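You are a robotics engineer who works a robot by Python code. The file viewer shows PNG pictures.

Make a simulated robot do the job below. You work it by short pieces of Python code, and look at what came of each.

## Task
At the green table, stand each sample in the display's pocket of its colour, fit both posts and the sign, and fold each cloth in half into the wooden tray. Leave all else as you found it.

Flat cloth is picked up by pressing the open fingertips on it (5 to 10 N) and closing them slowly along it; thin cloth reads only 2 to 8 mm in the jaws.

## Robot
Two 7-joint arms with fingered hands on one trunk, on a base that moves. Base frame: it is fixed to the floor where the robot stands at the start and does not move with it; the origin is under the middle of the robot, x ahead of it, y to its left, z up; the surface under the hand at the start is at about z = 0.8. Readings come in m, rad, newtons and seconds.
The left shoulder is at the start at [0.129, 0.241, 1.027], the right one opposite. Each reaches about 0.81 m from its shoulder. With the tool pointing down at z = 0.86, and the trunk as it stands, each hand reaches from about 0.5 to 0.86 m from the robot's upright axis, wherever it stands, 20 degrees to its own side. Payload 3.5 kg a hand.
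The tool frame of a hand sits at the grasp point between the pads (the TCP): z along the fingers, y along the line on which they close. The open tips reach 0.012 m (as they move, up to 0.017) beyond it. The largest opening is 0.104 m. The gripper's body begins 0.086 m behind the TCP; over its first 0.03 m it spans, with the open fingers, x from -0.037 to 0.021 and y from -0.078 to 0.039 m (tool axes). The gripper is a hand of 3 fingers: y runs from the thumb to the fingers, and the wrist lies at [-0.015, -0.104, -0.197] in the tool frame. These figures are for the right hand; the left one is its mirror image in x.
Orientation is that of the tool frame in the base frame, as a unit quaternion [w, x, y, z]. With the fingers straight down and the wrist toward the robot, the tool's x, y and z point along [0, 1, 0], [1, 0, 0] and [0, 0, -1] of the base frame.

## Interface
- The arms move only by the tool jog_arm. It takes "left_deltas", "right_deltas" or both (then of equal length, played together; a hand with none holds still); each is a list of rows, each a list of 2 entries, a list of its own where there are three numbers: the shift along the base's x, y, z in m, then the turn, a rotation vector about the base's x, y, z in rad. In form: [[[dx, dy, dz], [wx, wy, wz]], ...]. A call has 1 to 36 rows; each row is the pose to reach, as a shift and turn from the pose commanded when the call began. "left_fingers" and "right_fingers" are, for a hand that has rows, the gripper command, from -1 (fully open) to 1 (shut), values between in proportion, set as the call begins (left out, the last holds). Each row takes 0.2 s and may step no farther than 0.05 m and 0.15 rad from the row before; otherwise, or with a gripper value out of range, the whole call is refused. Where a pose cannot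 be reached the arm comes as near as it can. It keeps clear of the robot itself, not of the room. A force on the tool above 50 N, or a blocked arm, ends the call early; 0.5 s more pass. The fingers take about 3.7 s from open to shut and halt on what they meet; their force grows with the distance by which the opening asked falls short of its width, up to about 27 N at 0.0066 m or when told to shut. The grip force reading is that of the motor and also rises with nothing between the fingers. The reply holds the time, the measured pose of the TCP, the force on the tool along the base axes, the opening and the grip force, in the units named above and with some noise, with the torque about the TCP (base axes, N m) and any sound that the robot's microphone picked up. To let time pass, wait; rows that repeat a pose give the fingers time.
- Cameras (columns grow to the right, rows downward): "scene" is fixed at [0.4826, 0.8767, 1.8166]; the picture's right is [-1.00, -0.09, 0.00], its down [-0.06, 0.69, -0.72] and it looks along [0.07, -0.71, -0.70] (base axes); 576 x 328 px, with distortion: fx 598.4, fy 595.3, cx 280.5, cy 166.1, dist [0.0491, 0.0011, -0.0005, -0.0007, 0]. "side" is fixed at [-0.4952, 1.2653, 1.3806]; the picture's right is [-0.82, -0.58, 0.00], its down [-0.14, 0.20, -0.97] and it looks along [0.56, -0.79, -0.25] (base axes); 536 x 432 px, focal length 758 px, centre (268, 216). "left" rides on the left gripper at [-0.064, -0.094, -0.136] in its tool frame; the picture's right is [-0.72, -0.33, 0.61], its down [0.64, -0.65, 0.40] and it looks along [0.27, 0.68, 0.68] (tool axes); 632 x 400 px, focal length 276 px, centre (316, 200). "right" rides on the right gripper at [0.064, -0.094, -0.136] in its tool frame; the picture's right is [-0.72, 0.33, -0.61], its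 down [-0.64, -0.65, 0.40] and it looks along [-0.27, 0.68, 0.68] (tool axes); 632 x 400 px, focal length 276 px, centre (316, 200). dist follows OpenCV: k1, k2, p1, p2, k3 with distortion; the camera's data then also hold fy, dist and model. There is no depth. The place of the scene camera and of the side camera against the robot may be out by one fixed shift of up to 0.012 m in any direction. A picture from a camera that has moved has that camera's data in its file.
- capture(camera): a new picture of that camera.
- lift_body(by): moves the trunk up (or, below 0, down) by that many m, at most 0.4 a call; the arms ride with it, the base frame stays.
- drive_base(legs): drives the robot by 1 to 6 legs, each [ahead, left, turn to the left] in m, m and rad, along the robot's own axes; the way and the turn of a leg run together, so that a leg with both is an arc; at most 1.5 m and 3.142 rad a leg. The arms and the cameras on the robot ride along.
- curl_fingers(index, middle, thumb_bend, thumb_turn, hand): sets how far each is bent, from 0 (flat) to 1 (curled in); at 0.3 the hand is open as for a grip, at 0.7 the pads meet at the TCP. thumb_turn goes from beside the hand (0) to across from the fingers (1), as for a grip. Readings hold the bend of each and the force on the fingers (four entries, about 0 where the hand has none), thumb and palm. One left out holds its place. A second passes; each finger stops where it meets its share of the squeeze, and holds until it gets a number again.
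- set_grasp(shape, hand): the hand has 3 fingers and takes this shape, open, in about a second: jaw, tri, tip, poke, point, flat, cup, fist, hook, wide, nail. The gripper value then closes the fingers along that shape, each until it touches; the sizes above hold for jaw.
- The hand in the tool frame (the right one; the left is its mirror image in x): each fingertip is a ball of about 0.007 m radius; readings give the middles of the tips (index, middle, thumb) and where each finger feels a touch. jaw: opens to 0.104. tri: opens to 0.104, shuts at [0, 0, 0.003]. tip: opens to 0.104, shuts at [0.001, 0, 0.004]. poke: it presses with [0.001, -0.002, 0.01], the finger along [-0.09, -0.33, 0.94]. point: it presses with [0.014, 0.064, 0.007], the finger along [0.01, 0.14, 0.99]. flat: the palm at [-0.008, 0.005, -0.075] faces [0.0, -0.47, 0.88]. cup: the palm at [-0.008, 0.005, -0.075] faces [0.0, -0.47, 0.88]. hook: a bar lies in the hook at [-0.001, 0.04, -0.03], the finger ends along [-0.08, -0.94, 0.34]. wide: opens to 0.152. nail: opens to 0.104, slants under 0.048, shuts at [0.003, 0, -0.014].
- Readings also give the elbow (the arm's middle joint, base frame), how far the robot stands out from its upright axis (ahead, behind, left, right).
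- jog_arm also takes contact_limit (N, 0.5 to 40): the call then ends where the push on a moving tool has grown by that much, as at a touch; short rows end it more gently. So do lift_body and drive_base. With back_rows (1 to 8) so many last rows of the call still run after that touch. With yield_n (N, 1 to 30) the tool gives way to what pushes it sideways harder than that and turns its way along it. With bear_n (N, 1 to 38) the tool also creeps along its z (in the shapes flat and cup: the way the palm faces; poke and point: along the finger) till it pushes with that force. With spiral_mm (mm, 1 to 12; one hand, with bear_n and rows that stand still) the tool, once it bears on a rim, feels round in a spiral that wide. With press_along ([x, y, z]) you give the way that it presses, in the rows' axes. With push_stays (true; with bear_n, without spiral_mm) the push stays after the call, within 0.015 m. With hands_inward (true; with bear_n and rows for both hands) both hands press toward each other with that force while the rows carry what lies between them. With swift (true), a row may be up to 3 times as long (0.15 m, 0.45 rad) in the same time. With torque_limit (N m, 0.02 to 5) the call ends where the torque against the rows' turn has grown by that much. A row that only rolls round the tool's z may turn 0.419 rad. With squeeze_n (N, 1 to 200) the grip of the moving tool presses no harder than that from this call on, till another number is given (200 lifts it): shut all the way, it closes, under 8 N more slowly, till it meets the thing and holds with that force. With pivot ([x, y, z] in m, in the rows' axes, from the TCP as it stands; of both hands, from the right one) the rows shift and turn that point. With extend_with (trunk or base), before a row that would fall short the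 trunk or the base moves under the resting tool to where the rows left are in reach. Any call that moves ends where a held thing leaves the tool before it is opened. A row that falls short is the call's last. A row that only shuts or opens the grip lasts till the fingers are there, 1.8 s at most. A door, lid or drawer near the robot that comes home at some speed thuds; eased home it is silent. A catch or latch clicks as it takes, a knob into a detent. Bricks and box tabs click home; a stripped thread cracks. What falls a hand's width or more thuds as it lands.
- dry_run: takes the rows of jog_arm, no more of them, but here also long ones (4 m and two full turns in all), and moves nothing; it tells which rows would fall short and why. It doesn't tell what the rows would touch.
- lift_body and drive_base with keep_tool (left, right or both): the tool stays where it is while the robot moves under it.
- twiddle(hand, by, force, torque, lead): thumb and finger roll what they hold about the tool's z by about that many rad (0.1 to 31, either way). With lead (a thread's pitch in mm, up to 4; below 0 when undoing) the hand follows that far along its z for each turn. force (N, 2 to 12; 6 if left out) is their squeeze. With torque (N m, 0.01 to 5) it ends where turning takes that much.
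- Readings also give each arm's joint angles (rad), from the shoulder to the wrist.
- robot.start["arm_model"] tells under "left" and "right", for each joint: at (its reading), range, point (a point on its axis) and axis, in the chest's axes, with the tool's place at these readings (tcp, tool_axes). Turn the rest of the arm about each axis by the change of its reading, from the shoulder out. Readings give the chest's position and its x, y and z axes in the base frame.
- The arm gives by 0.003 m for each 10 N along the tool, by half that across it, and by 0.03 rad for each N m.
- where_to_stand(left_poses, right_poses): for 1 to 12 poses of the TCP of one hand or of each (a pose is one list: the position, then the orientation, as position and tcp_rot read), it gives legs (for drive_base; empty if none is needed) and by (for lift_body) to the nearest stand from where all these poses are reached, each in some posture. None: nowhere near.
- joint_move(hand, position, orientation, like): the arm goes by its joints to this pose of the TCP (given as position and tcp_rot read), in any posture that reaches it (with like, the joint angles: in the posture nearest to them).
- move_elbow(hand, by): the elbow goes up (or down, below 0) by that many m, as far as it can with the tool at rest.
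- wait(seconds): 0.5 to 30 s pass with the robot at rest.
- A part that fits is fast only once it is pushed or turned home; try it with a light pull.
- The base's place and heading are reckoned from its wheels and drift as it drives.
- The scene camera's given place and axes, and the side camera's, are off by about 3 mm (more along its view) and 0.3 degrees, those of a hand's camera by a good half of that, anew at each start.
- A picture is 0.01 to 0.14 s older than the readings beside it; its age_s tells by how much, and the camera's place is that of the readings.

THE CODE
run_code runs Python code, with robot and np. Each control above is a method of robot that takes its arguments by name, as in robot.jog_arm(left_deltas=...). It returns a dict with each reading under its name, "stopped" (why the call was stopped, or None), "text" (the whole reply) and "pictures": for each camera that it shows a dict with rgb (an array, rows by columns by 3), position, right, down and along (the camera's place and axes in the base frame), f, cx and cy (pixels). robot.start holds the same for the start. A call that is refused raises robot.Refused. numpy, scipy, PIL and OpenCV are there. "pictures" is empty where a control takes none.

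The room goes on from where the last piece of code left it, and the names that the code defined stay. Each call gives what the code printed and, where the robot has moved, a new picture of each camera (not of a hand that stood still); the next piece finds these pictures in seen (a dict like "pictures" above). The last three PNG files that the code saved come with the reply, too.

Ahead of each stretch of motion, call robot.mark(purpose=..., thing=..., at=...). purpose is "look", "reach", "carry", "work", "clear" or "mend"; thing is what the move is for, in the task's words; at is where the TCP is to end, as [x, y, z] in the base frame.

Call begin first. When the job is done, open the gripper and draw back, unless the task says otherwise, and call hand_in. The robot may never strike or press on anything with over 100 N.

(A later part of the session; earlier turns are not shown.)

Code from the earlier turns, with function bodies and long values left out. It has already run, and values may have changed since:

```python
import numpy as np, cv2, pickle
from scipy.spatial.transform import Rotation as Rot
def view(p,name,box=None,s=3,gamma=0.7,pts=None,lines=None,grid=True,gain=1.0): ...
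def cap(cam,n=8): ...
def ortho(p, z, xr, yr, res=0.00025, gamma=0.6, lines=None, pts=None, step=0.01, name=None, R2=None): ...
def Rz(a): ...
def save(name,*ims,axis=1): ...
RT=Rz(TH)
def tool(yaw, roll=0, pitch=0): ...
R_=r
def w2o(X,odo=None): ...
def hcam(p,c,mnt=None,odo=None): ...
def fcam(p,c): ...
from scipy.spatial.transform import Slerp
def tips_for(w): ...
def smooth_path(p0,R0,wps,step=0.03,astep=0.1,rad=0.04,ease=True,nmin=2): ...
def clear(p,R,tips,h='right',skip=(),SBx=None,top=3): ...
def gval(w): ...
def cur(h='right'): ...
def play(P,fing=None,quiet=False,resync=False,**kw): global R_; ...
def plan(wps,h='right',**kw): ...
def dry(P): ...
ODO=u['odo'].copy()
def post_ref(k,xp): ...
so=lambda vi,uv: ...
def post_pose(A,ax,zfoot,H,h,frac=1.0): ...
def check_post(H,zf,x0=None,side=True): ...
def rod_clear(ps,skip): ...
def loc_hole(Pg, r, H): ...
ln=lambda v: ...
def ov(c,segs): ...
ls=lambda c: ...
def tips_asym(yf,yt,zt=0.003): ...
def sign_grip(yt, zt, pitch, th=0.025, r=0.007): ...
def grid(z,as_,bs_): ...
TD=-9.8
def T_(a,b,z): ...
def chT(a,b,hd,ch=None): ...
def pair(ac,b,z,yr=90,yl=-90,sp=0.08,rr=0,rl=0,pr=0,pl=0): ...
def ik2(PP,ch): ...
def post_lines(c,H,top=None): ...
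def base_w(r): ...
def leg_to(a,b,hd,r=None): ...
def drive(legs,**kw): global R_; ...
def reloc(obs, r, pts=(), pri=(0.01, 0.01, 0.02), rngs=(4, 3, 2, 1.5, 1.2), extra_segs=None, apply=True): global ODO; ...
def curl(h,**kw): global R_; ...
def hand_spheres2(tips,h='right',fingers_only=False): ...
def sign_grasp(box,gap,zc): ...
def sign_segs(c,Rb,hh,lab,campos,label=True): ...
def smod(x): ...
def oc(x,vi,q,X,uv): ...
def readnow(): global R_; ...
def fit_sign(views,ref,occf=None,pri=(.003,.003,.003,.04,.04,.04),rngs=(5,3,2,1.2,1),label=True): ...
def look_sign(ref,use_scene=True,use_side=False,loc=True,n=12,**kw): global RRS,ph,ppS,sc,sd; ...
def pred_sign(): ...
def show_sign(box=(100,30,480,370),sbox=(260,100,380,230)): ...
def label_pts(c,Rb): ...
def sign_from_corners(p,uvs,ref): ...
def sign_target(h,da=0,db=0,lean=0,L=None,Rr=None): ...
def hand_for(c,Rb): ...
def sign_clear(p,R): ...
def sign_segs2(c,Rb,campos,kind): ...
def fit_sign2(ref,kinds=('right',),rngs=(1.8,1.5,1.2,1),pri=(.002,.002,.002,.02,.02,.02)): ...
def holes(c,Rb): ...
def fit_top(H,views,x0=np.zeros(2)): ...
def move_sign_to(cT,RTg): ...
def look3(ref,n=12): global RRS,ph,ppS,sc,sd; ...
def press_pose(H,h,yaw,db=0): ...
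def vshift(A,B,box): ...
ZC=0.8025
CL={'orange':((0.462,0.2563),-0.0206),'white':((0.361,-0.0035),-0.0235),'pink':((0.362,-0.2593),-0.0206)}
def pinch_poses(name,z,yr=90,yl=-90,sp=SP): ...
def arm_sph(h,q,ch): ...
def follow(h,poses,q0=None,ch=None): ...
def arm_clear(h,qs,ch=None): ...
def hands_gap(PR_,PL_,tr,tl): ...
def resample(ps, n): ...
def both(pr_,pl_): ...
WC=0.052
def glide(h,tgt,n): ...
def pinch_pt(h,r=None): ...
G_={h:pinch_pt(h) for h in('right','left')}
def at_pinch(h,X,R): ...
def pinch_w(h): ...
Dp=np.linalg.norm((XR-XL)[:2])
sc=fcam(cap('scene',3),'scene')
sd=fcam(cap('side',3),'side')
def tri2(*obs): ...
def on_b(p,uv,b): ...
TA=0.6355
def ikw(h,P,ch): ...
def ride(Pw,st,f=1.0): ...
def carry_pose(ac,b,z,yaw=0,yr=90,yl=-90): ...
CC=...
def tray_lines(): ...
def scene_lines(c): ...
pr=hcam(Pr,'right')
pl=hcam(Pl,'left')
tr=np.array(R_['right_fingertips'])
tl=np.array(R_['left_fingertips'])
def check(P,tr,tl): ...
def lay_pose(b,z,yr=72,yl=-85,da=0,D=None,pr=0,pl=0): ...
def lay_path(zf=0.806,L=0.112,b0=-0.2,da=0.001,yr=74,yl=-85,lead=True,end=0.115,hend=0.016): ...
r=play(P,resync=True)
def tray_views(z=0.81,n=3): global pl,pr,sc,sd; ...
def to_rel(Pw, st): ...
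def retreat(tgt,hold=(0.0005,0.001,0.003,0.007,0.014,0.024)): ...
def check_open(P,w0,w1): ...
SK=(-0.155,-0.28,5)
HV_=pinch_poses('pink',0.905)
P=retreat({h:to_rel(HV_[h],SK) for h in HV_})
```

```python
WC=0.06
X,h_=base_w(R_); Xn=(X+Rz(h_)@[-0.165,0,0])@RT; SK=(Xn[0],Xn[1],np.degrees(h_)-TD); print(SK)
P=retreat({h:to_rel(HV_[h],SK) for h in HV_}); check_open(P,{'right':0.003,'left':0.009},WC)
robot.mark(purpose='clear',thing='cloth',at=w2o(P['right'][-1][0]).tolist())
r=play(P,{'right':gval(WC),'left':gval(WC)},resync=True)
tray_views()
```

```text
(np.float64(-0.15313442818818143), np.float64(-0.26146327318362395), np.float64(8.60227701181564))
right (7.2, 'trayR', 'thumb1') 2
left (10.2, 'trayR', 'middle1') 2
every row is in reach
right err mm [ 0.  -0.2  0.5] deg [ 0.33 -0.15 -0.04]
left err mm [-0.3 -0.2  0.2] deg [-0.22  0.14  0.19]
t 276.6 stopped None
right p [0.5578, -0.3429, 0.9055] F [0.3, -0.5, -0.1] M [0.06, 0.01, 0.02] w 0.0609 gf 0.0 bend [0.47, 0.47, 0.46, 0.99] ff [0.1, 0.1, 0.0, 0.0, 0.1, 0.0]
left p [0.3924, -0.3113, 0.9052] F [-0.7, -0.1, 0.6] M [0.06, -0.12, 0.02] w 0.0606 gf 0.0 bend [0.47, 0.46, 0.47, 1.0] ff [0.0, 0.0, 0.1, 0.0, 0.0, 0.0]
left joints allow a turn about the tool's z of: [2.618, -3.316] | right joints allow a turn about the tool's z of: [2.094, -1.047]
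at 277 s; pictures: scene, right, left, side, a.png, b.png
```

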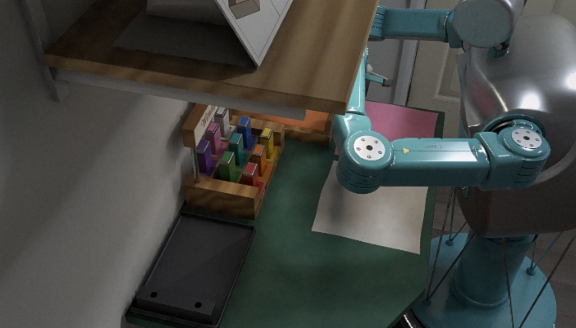

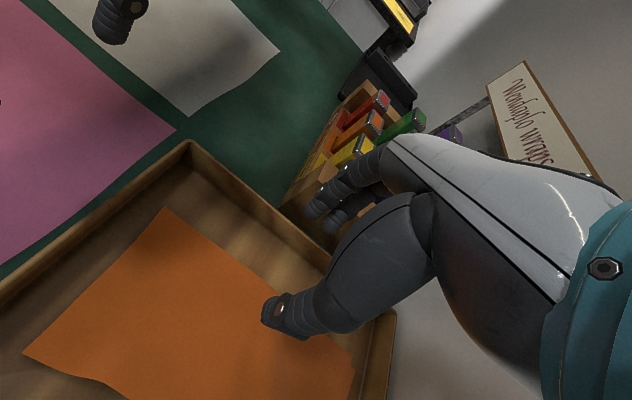

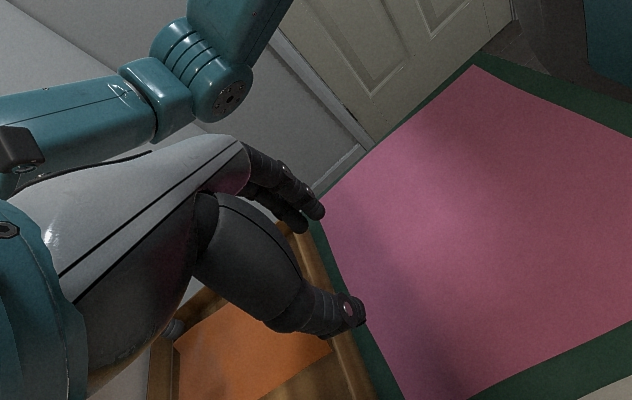

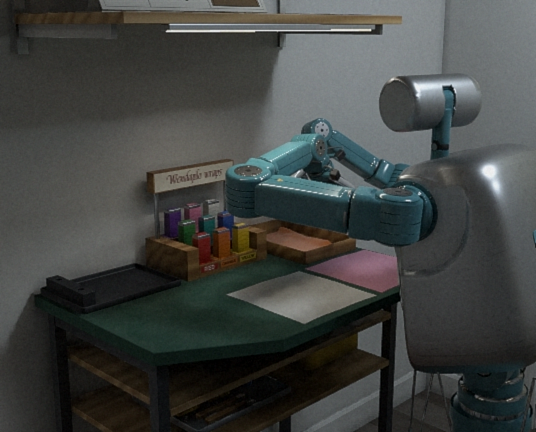

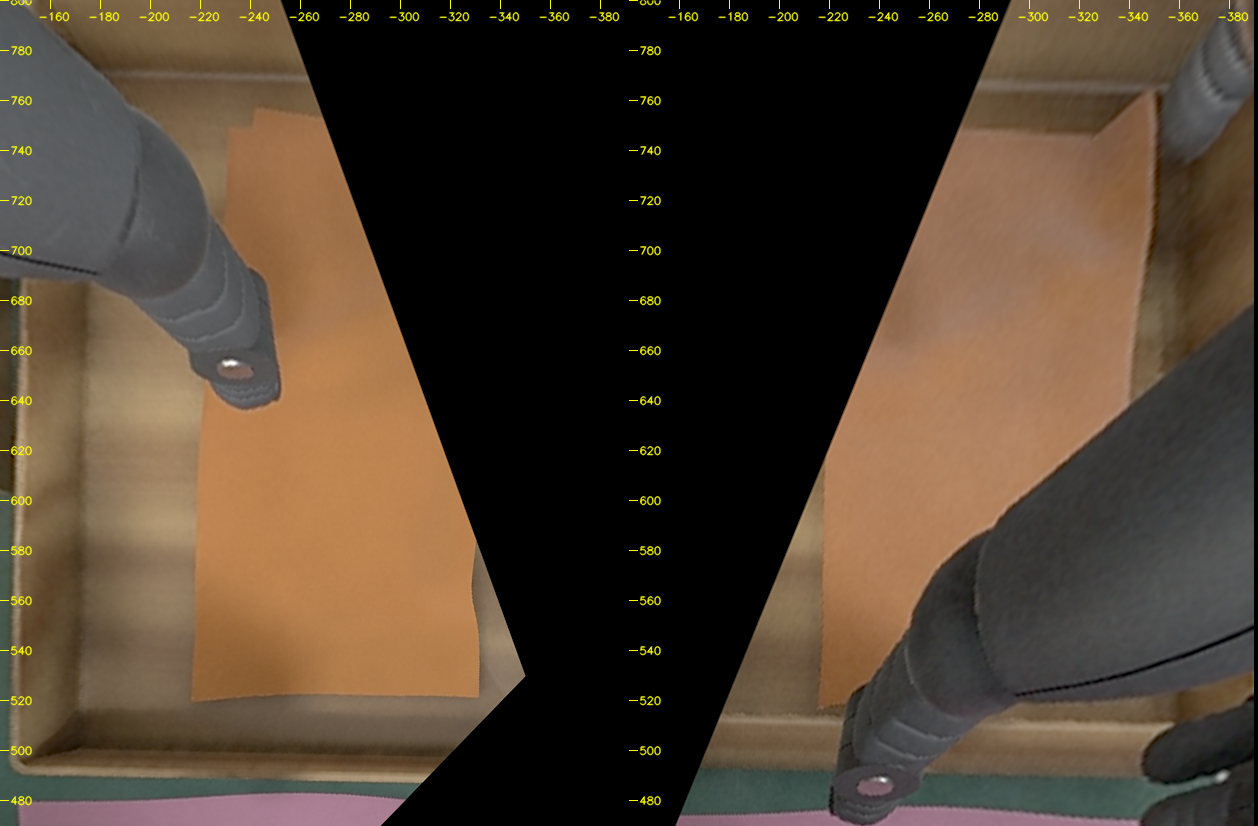

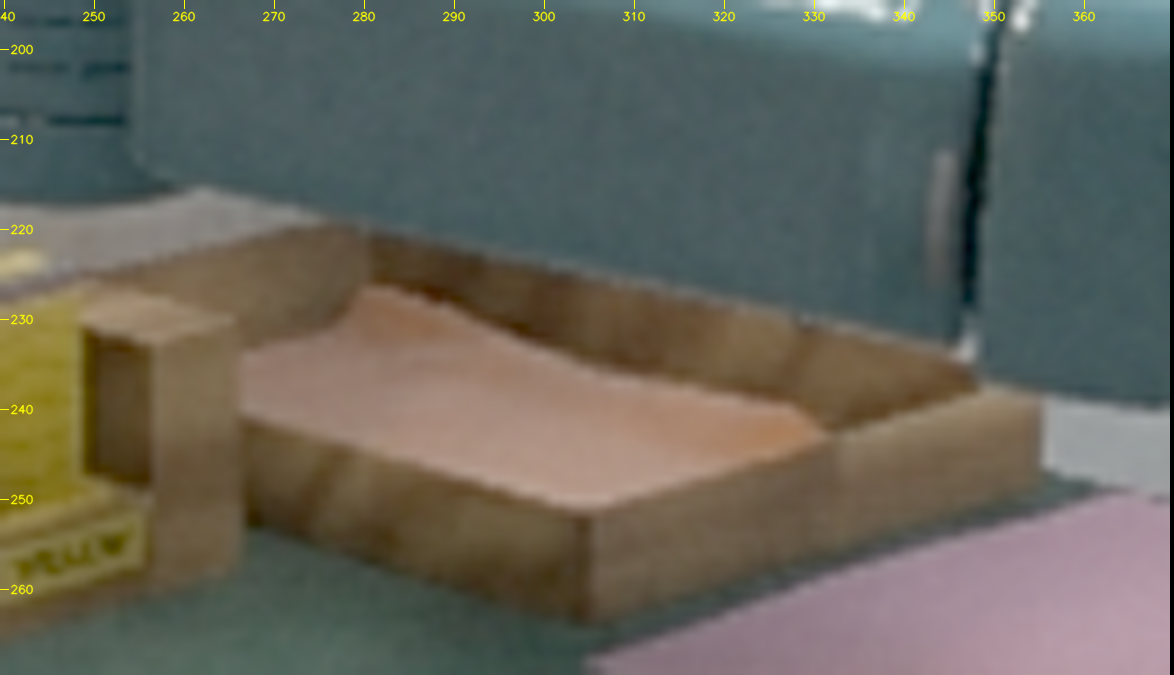

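```python
GP_=pinch_poses('pink',0.8165)
robot.mark(purpose='reach',thing='cloth',at=w2o(GP_['right'][0]).tolist())
r=drive([[-0.165,0,0]])
Pr=cap('right',3); Pl=cap('left',3); pr=hcam(Pr,'right'); pl=hcam(Pl,'left')
def outline(n): return np.array([CC[n+k] for k in('FL','FR','BR','BL','FL')])
save('a.png',*[ortho(c,ZC,(0.20,0.52),(-0.42,-0.10),res=0.0004,R2=RT,step=0.02,lines=[outline('p'),outline('w')]) for c in(pr,pl)])
print({h:(cur(h)[0]@RT).round(4) for h in GP_},{h:(GP_[h][0]@RT).round(4) for h in GP_})
```

```text
t 278.3 stopped None
left p [0.2279, -0.3078, 0.9053] F [0.2, 0.0, 0.0] M [0.0, 0.05, -0.02] w 0.0606 gf 0.1 bend [0.47, 0.46, 0.47, 1.0] ff [0.1, 0.0, 0.0, 0.0, 0.1, 0.1]
right p [0.3931, -0.3395, 0.9057] F [-0.1, 0.7, -0.2] M [-0.06, -0.03, 0.01] w 0.0609 gf 0.1 bend [0.47, 0.47, 0.46, 1.0] ff [0.0, 0.0, 0.0, 0.1, 0.0, 0.1]
base (a,b,hd) [-0.1484 -0.2574  0.    ] 8.32
{'right': array([ 0.4452, -0.2612,  0.9057]), 'left': array([ 0.277 , -0.2584,  0.9053])} {'right': array([ 0.4448, -0.2606,  0.8165]), 'left': array([ 0.2768, -0.2579,  0.8165])}
at 278 s; pictures: scene, right, left, side, a.png
```

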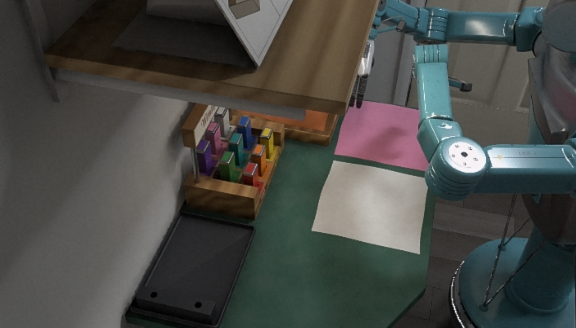

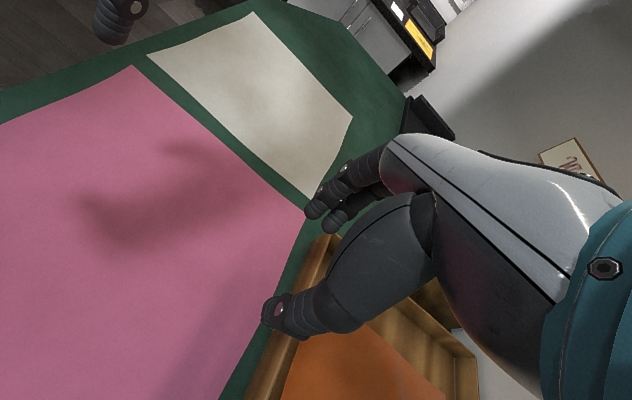

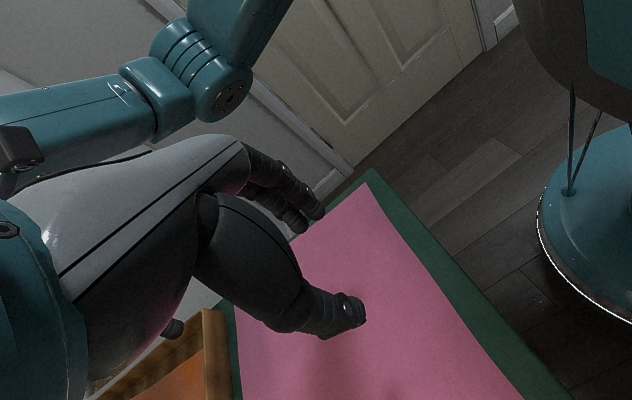

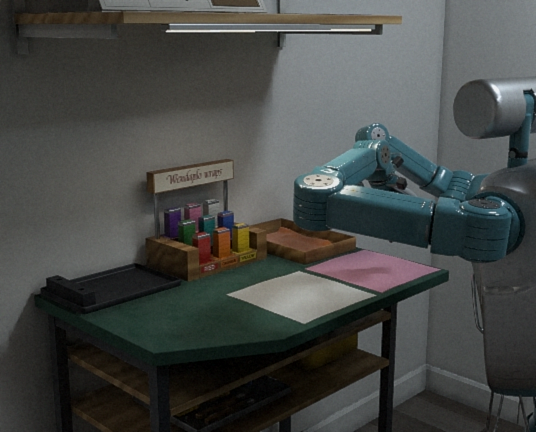

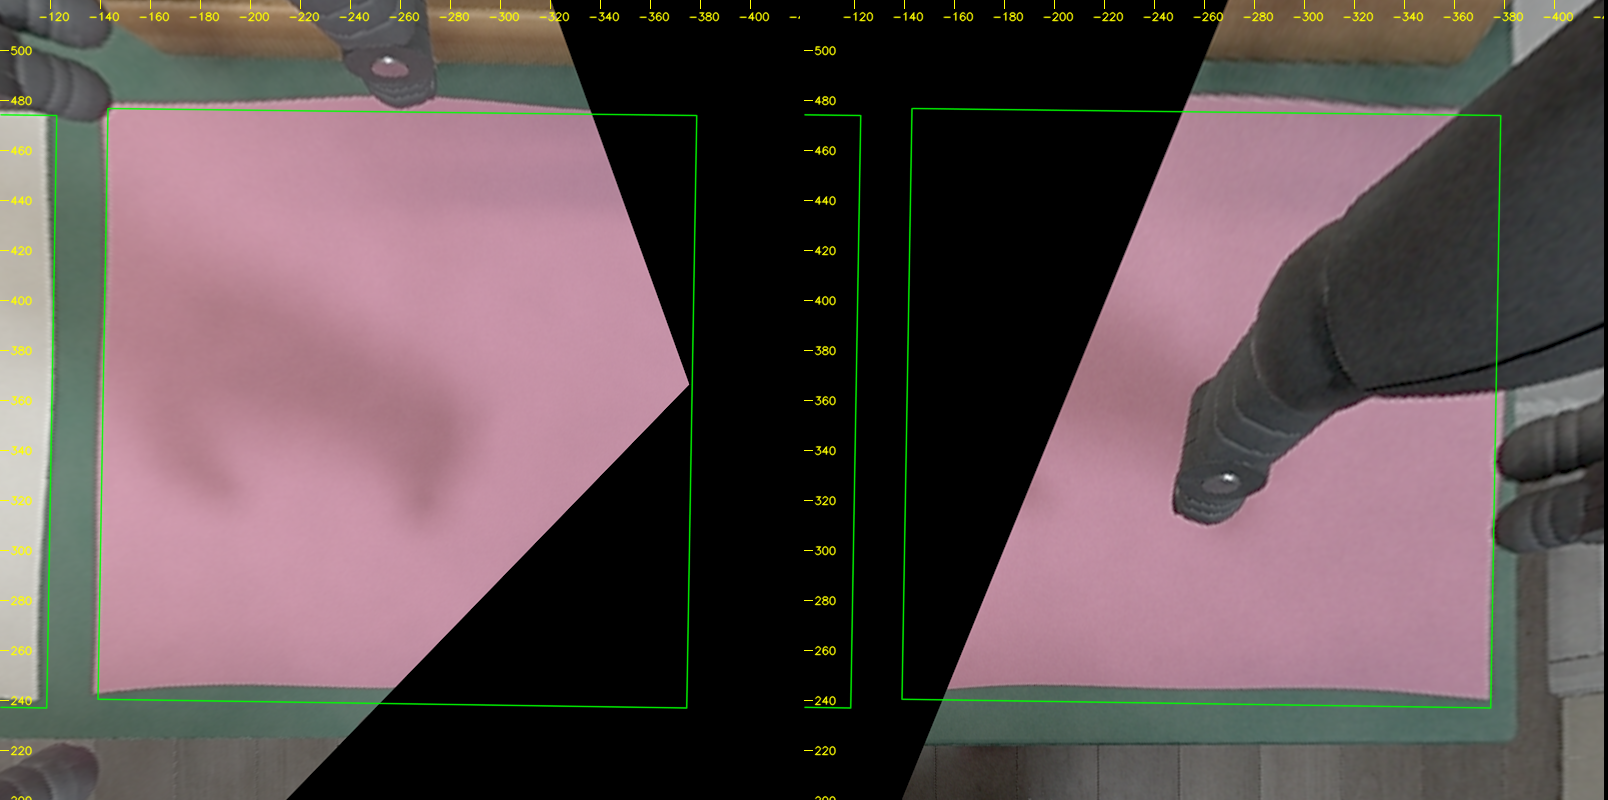

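```python
ODO=ODO+np.r_[(RT@[-0.0025,-0.001,0])[:2],0]
def pinch_cloth(name,F=8):
    GP=pinch_poses(name,0.8165)
    r=play({h:glide(h,GP[h],6) for h in GP},squeeze_n=15)
    robot.mark(purpose='work',thing='cloth',at=w2o(GP['right'][0]).tolist())
    r=play({h:[GP[h]]*5 for h in GP},bear_n=F)
    r=play({h:[cur(h)]*13 for h in GP},{'right':1,'left':1},bear_n=F,squeeze_n=15)
    print(r['right_fingertips'],r['left_fingertips'])
def pinch_views(name):
    global pr,pl,sc
    (ac,bc),_=CL[name]
    pr=hcam(cap('right',2),'right'); pl=hcam(cap('left',2),'left'); sc=fcam(cap('scene',2),'scene')
    save('a.png',*[ortho(c,ZC,(ac-0.16,ac+0.16),(bc-0.16,bc+0.16),res=0.0005,R2=RT,step=0.02,lines=[outline(name[0])]) for c in(pr,pl,sc)])
    save('b.png',view(pl,None,(150,130,410,400),s=3.5,gamma=0.55),view(pr,None,(220,150,370,320),s=5.55,gamma=0.55))
pinch_cloth('pink'); pinch_views('pink')
```

```text
right err mm [-0.4 -0.1  0. ] deg [-0.14 -0.22 -0.15]
left err mm [-0.6 -0.4 -0.2] deg [-0.09  0.24  0.08]
t 279.8 stopped None
right p [0.395, -0.3384, 0.8165] F [0.1, 0.5, 0.0] M [-0.08, 0.01, 0.03] w 0.0609 gf 0.1 bend [0.47, 0.47, 0.46, 1.0] ff [0.1, 0.0, 0.0, 0.1, 0.0, 0.0]
left p [0.2298, -0.3072, 0.8163] F [-0.1, 0.1, 0.7] M [0.03, -0.02, 0.01] w 0.0606 gf 0.1 bend [0.47, 0.46, 0.47, 1.0] ff [0.1, 0.0, 0.1, 0.0, 0.0, 0.0]
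left joints allow a turn about the tool's z of: [2.793, -3.142] | right joints allow a turn about the tool's z of: [2.094, -1.222]
right err mm [-0.3  0.5 -4.5] deg [ 0.18 -0.48 -0.15]
left err mm [-0.9 -1.  -4.1] deg [-0.46  0.04  0.08]
t 281.3 stopped None
right p [0.3951, -0.3378, 0.812] F [2.0, -1.8, 8.4] M [0.17, 0.03, 0.02] w 0.0609 gf 0.0 bend [0.47, 0.47, 0.46, 0.99] ff [0.1, 0.1, 0.0, 0.0, 0.0, 0.1]
left p [0.2295, -0.3078, 0.8124] F [0.3, -0.7, 7.8] M [0.04, -0.06, -0.02] w 0.0603 gf 0.0 bend [0.47, 0.47, 0.47, 1.0] ff [0.1, 0.0, 0.0, 0.0, 0.8, 0.0]
left joints allow a turn about the tool's z of: [2.793, -3.142] | right joints allow a turn about the tool's z of: [2.094, -1.222]
right err mm [-0.7  2.2 -1.4] deg [0.15 0.33 0.12]
left err mm [ 0.1 -0.5 -0.4] deg [-0.01 -0.11  0.11]
t 286.9 stopped None
right p [0.3944, -0.3356, 0.8106] F [0.4, 3.5, 8.1] M [0.25, 0.08, 0.03] w 0.0078 gf 15.3 bend [0.7, 0.72, 0.74, 1.0] ff [0.1, 0.1, 0.1, 0.0, 0.0, 0.1]
left p [0.2296, -0.3083, 0.812] F [-0.1, -3.1, 7.2] M [0.07, -0.1, 0.04] w 0.0114 gf 14.9 bend [0.69, 0.68, 0.67, 1.0] ff [0.0, 0.1, 0.0, 0.0, 0.1, 0.1]
left joints allow a turn about the tool's z of: [2.793, -3.142] | right joints allow a turn about the tool's z of: [2.094, -1.222]
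[[0.0049, 0.0094, 0.0029], [-0.011, 0.0032, 0.0002], [0.0004, 0.0019, -0.0021]] [[-0.0048, 0.0101, 0.0027], [0.0103, 0.0123, 0.0019], [-0.0009, -0.0036, 0.0001]]
at 287 s; pictures: scene, right, left, side, a.png, b.png
```

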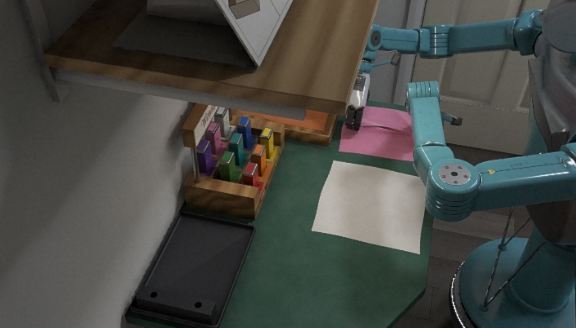

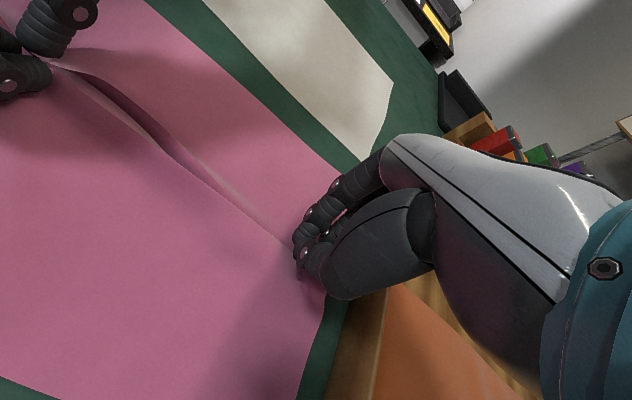

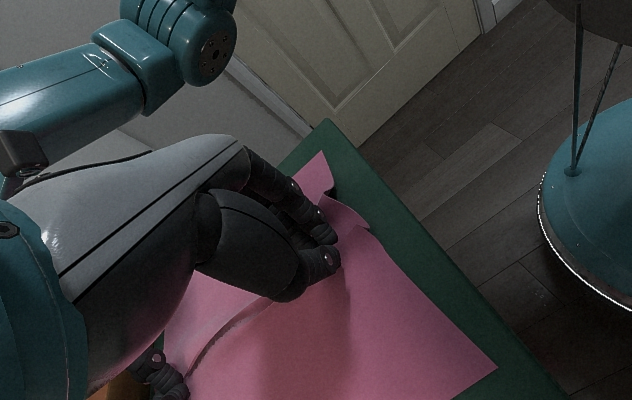

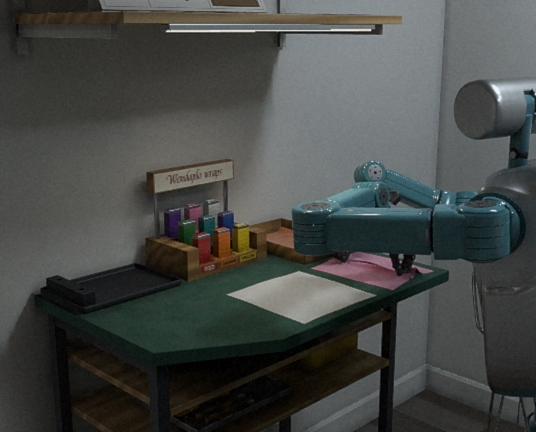

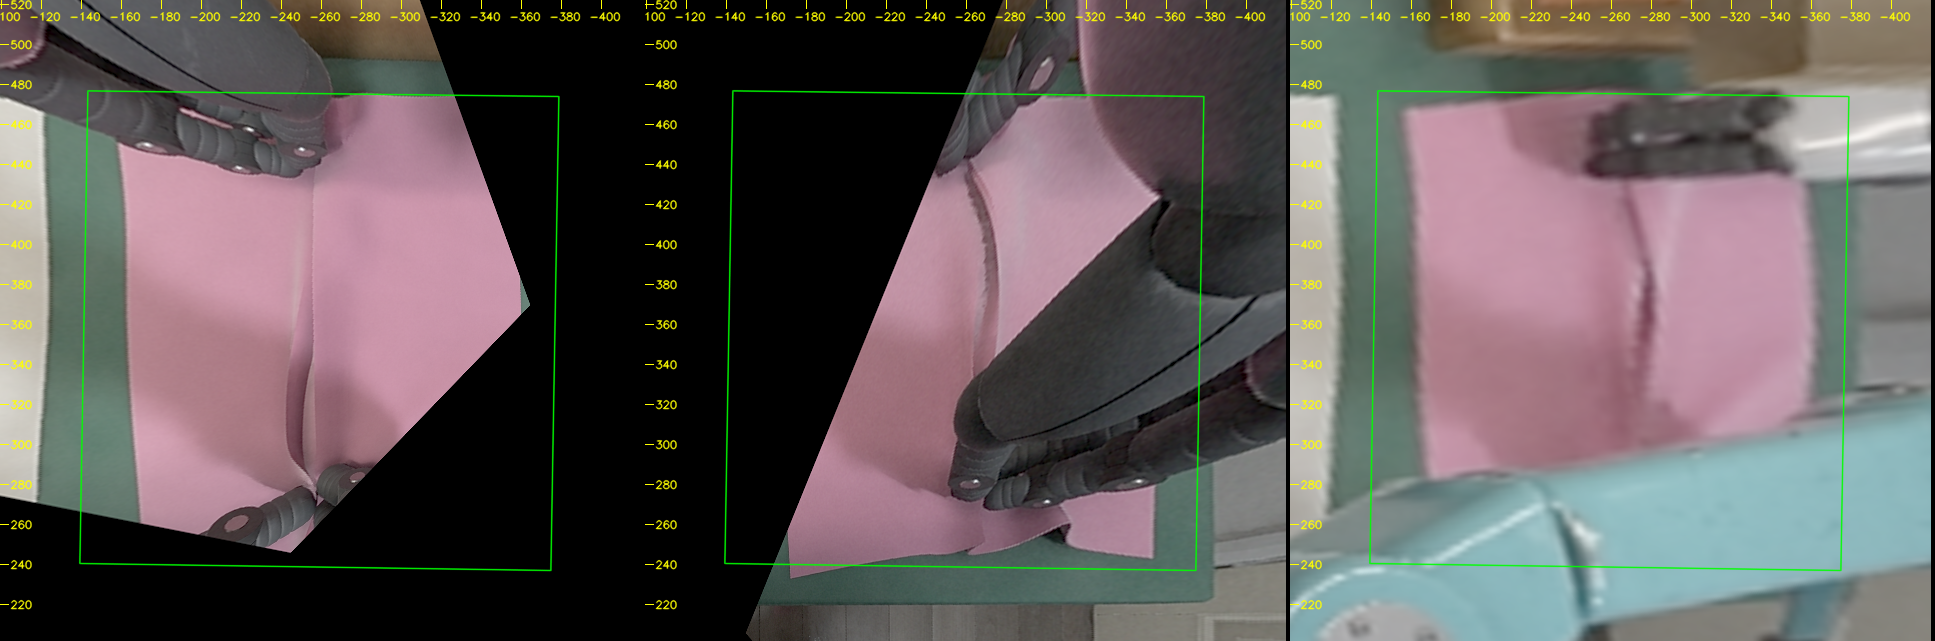

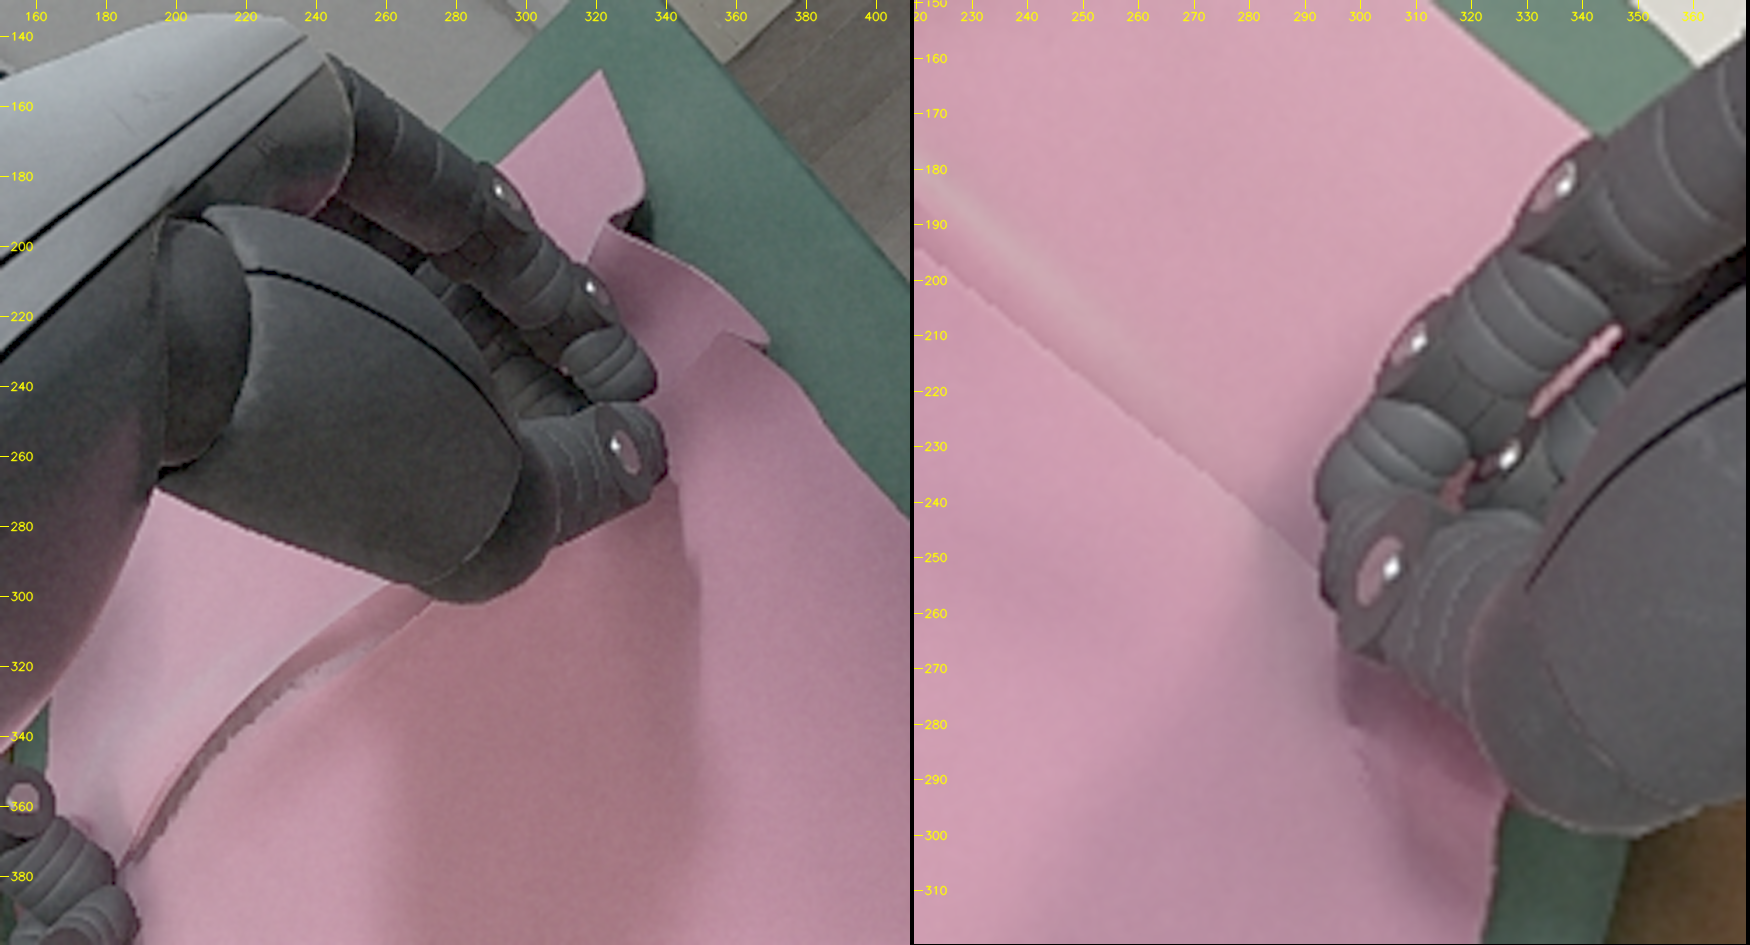

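```python
robot.mark(purpose='work',thing='cloth',at=w2o(cur('right')[0]+[0,0,0.15]).tolist())
r=play({h:[(cur(h)[0]+[0,0,z],cur(h)[1]) for z in(0.004,0.01,0.017,0.025)] for h in('right','left')},resync=True)
print(r['right_fingertips'],r['left_fingertips']); pinch_views('pink')
```

```text
right err mm [ 0.3 -2.5 -4.5] deg [-0.57  0.06 -0.11]
left err mm [-0.1  1.6 -4.2] deg [ 0.48  0.18 -0.11]
t 288.1 stopped stopped in row 4 (right hand): the held thing left the tool; the commanded pose is now the measured one
right p [0.3947, -0.3381, 0.8311] F [0.3, 0.9, -0.2] M [-0.12, 0.03, 0.04] w 0.0006 gf 0.1 bend [0.68, 0.71, 0.73, 1.0] ff [0.0, 0.0, 0.0, 0.1, 0.0, 0.0]
left p [0.2295, -0.3067, 0.8328] F [-0.1, -0.4, 0.1] M [0.07, -0.02, -0.02] w 0.0084 gf 14.5 bend [0.69, 0.7, 0.73, 1.0] ff [0.0, 0.0, 0.1, 0.1, 0.1, 0.0]
left joints allow a turn about the tool's z of: [2.793, -3.142] | right joints allow a turn about the tool's z of: [1.92, -1.222] | stopped in row 4 (right hand): the held thing left the tool; the commanded pose is now the measured one
[[0.0057, 0.0096, 0.0038], [-0.0114, 0.0029, 0.0029], [0.0009, -0.0011, 0.0016]] [[-0.0042, 0.0092, 0.0034], [0.0099, 0.01, 0.0013], [-0.0001, -0.0037, 0.0006]]
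at 288 s; pictures: scene, right, left, side, a.png, b.png
```

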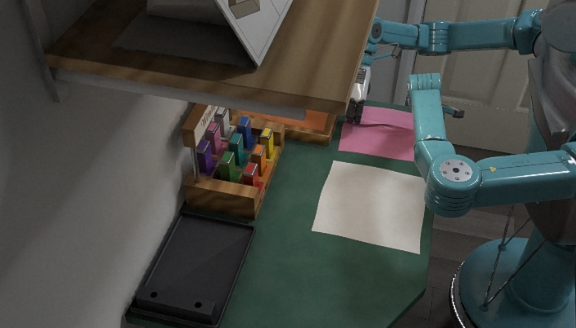

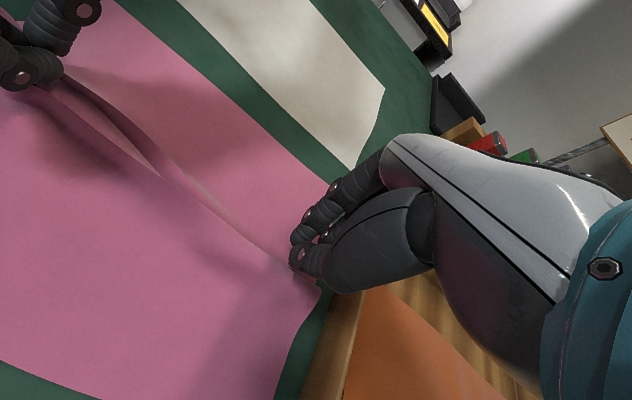

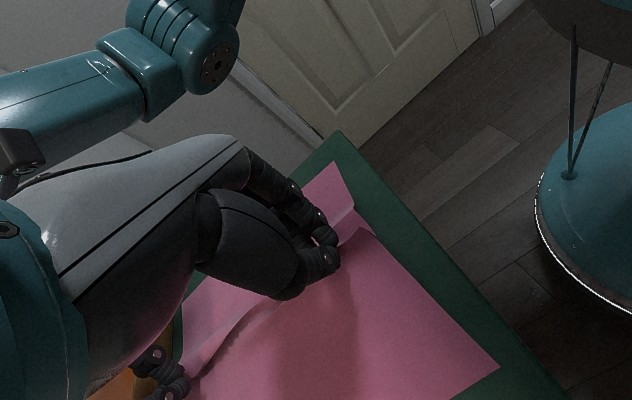

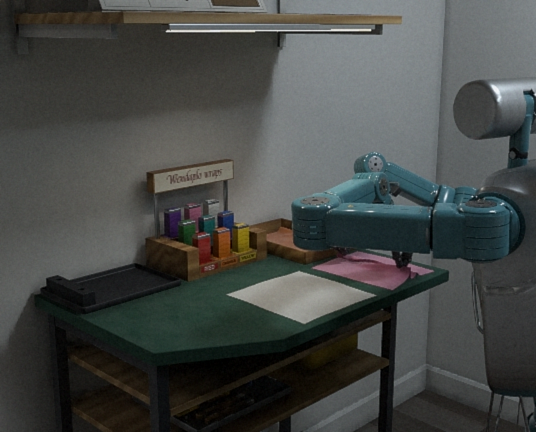

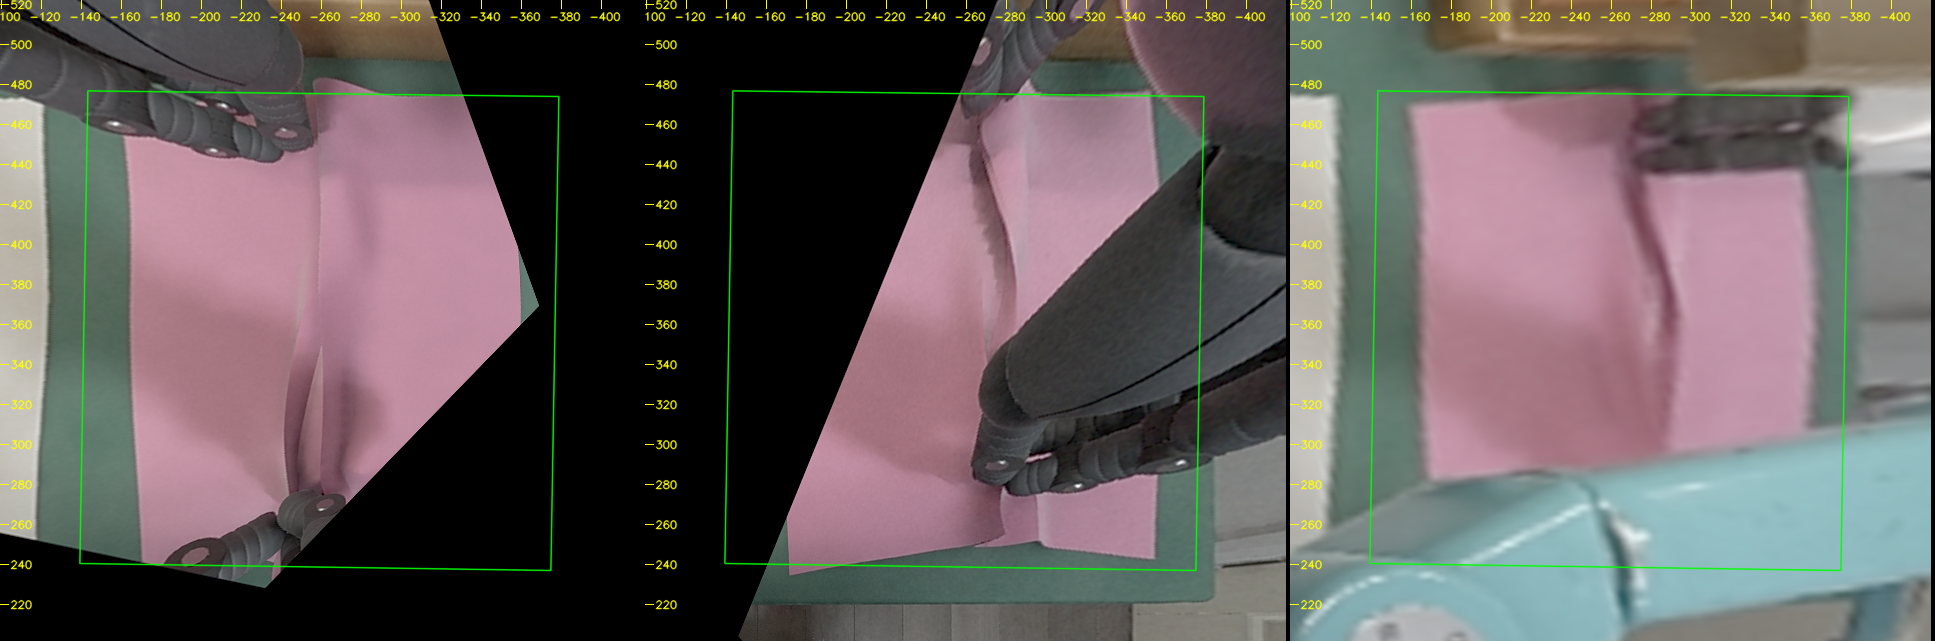

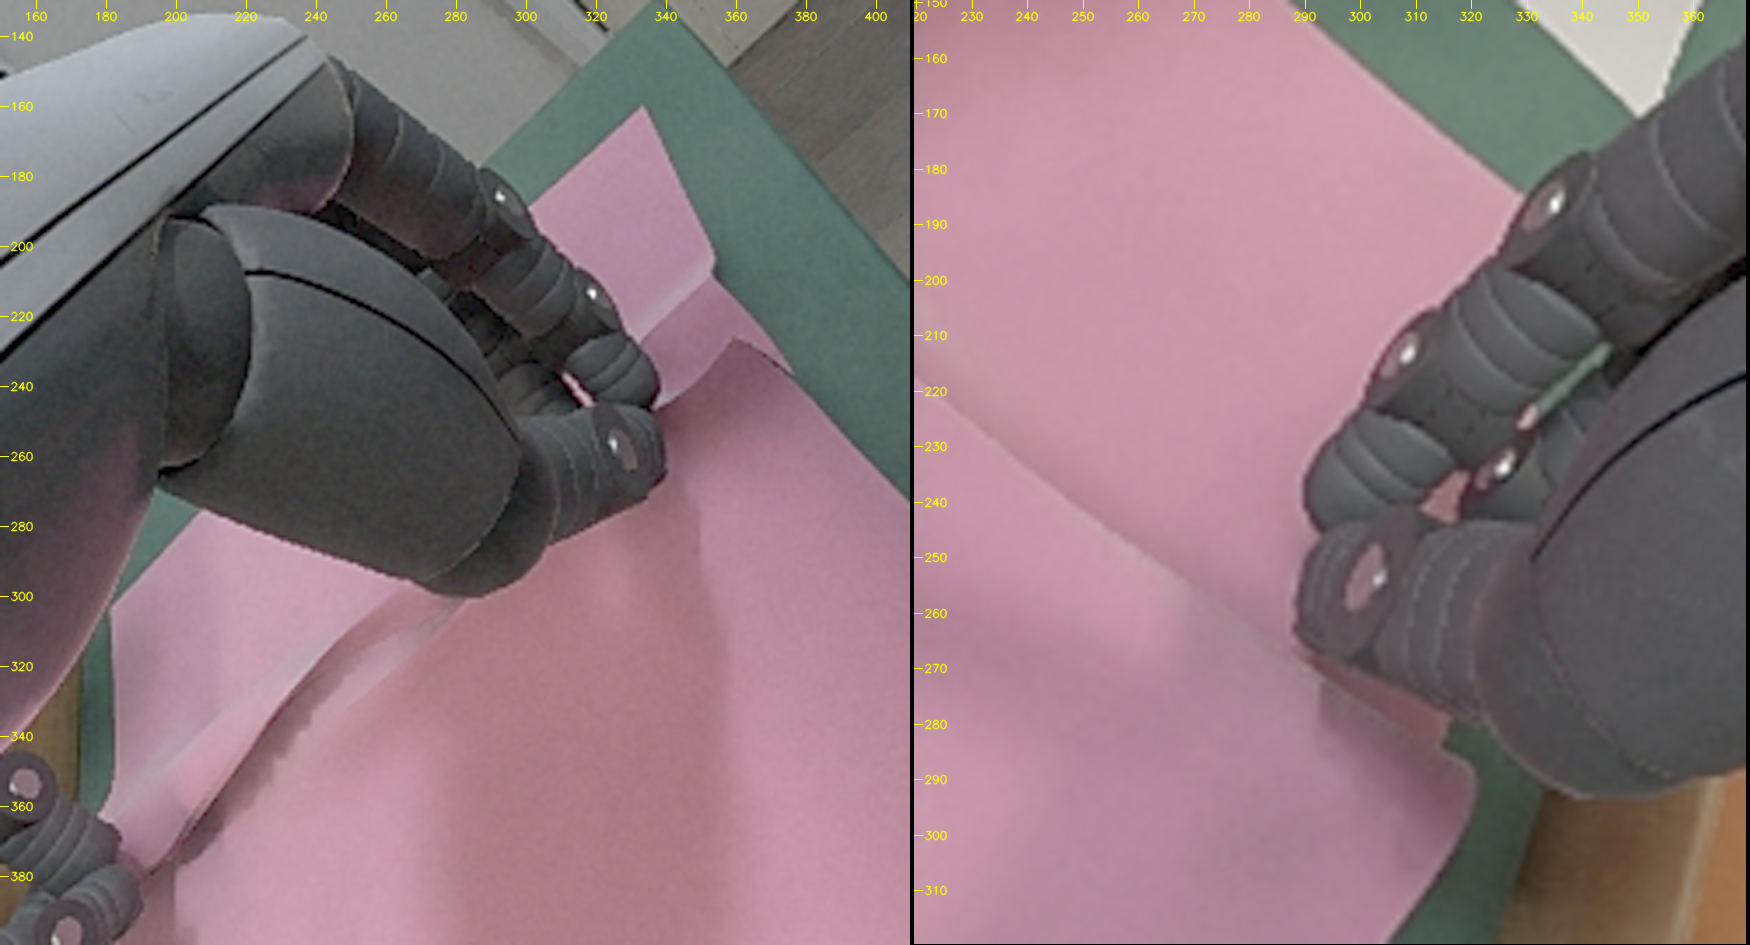

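```python
CL['pink_g']=((0.362,-0.265),0.0)
GP=pinch_poses('pink_g',0.8165)
P={}
for h in GP:
    p0,R0=cur(h); ps=[]
    for f,z in((0,0.0),(0.1,0.001),(0.3,0.002),(0.5,0.002),(0.7,0.002),(0.9,0.001)): ps.append((p0+(GP[h][0]-p0)*[f,f,0]+[0,0,z],GP[h][1]))
    z0=ps[-1][0][2]
    for f in(0.2,0.55,0.85,1): ps.append((np.r_[GP[h][0][:2],z0+(0.8165-z0)*f],GP[h][1]))
    P[h]=ps
robot.mark(purpose='mend',thing='cloth',at=w2o(GP['right'][0]).tolist())
r=play(P,{'right':gval(0.046),'left':gval(0.046)})
r=play({h:[GP[h]]*4 for h in GP},bear_n=5)
r=play({h:[cur(h)]*12 for h in GP},{'right':gval(0.094),'left':-1},bear_n=5)
print(r['right_fingertips'],r['left_fingertips']); pinch_views('pink')
```

```text
right err mm [-0.1  0.   0. ] deg [-0.12 -0.1   0.16]
left err mm [-0.   0.5 -0.2] deg [ 0.01  0.11 -0.06]
t 290.7 stopped None
right p [0.3946, -0.3422, 0.8165] F [1.4, -0.4, 0.0] M [0.05, 0.16, 0.14] w 0.0456 gf 0.1 bend [0.52, 0.52, 0.53, 1.0] ff [0.1, 0.1, 0.1, 0.0, 0.1, 0.0]
left p [0.2291, -0.3136, 0.8163] F [-0.3, -0.9, 0.3] M [0.14, -0.04, -0.01] w 0.0462 gf 0.1 bend [0.52, 0.52, 0.51, 1.0] ff [0.0, 0.1, 0.1, 0.0, 0.0, 0.0]
left joints allow a turn about the tool's z of: [2.793, -2.967] | right joints allow a turn about the tool's z of: [2.094, -1.222]
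right err mm [-0.2  0.3 -4.5] deg [-0.03 -0.34  0.16]
left err mm [-0.3 -0.  -4. ] deg [-0.34  0.03 -0.06]
t 291.8 stopped None
right p [0.3945, -0.3419, 0.812] F [-0.1, -0.3, 6.0] M [-0.12, -0.06, -0.01] w 0.0459 gf 0.0 bend [0.53, 0.53, 0.53, 1.0] ff [0.7, 0.1, 0.0, 0.0, 0.0, 0.0]
left p [0.2288, -0.3141, 0.8125] F [0.0, 0.9, 7.2] M [0.0, -0.02, 0.02] w 0.0462 gf 0.1 bend [0.53, 0.53, 0.51, 1.0] ff [0.0, 0.0, 0.0, 0.0, 0.0, 0.0]
left joints allow a turn about the tool's z of: [2.793, -2.967] | right joints allow a turn about the tool's z of: [2.094, -1.222]
right err mm [ 0.  -0.1 -0.3] deg [ 0.34 -0.03  0.  ]
left err mm [ 0.4 -0.6 -0.7] deg [-0.23  0.02 -0.  ]
t 299.5 stopped None
right p [0.3945, -0.342, 0.8117] F [-0.5, -1.9, 5.7] M [0.38, -0.16, -0.02] w 0.0948 gf 0.0 bend [0.34, 0.33, 0.34, 0.98] ff [0.0, 0.0, 0.1, 0.0, 0.1, 0.1]
left p [0.2292, -0.3147, 0.8118] F [-0.1, -0.6, 5.1] M [-0.11, -0.04, 0.0] w 0.0942 gf 0.1 bend [0.32, 0.3, 0.35, 0.97] ff [0.0, 0.0, 0.1, 0.1, 0.1, 0.0]
left joints allow a turn about the tool's z of: [2.793, -2.967] | right joints allow a turn about the tool's z of: [2.094, -1.222]
[[0.0066, 0.0545, 0.0044], [-0.0112, 0.0564, 0.0038], [0.0001, -0.0545, 0.003]] [[-0.0059, 0.0583, 0.0027], [0.0112, 0.0594, 0.0039], [0.0001, -0.0586, 0.0009]]
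at 304 s; pictures: scene, right, left, side, a.png, b.png
```

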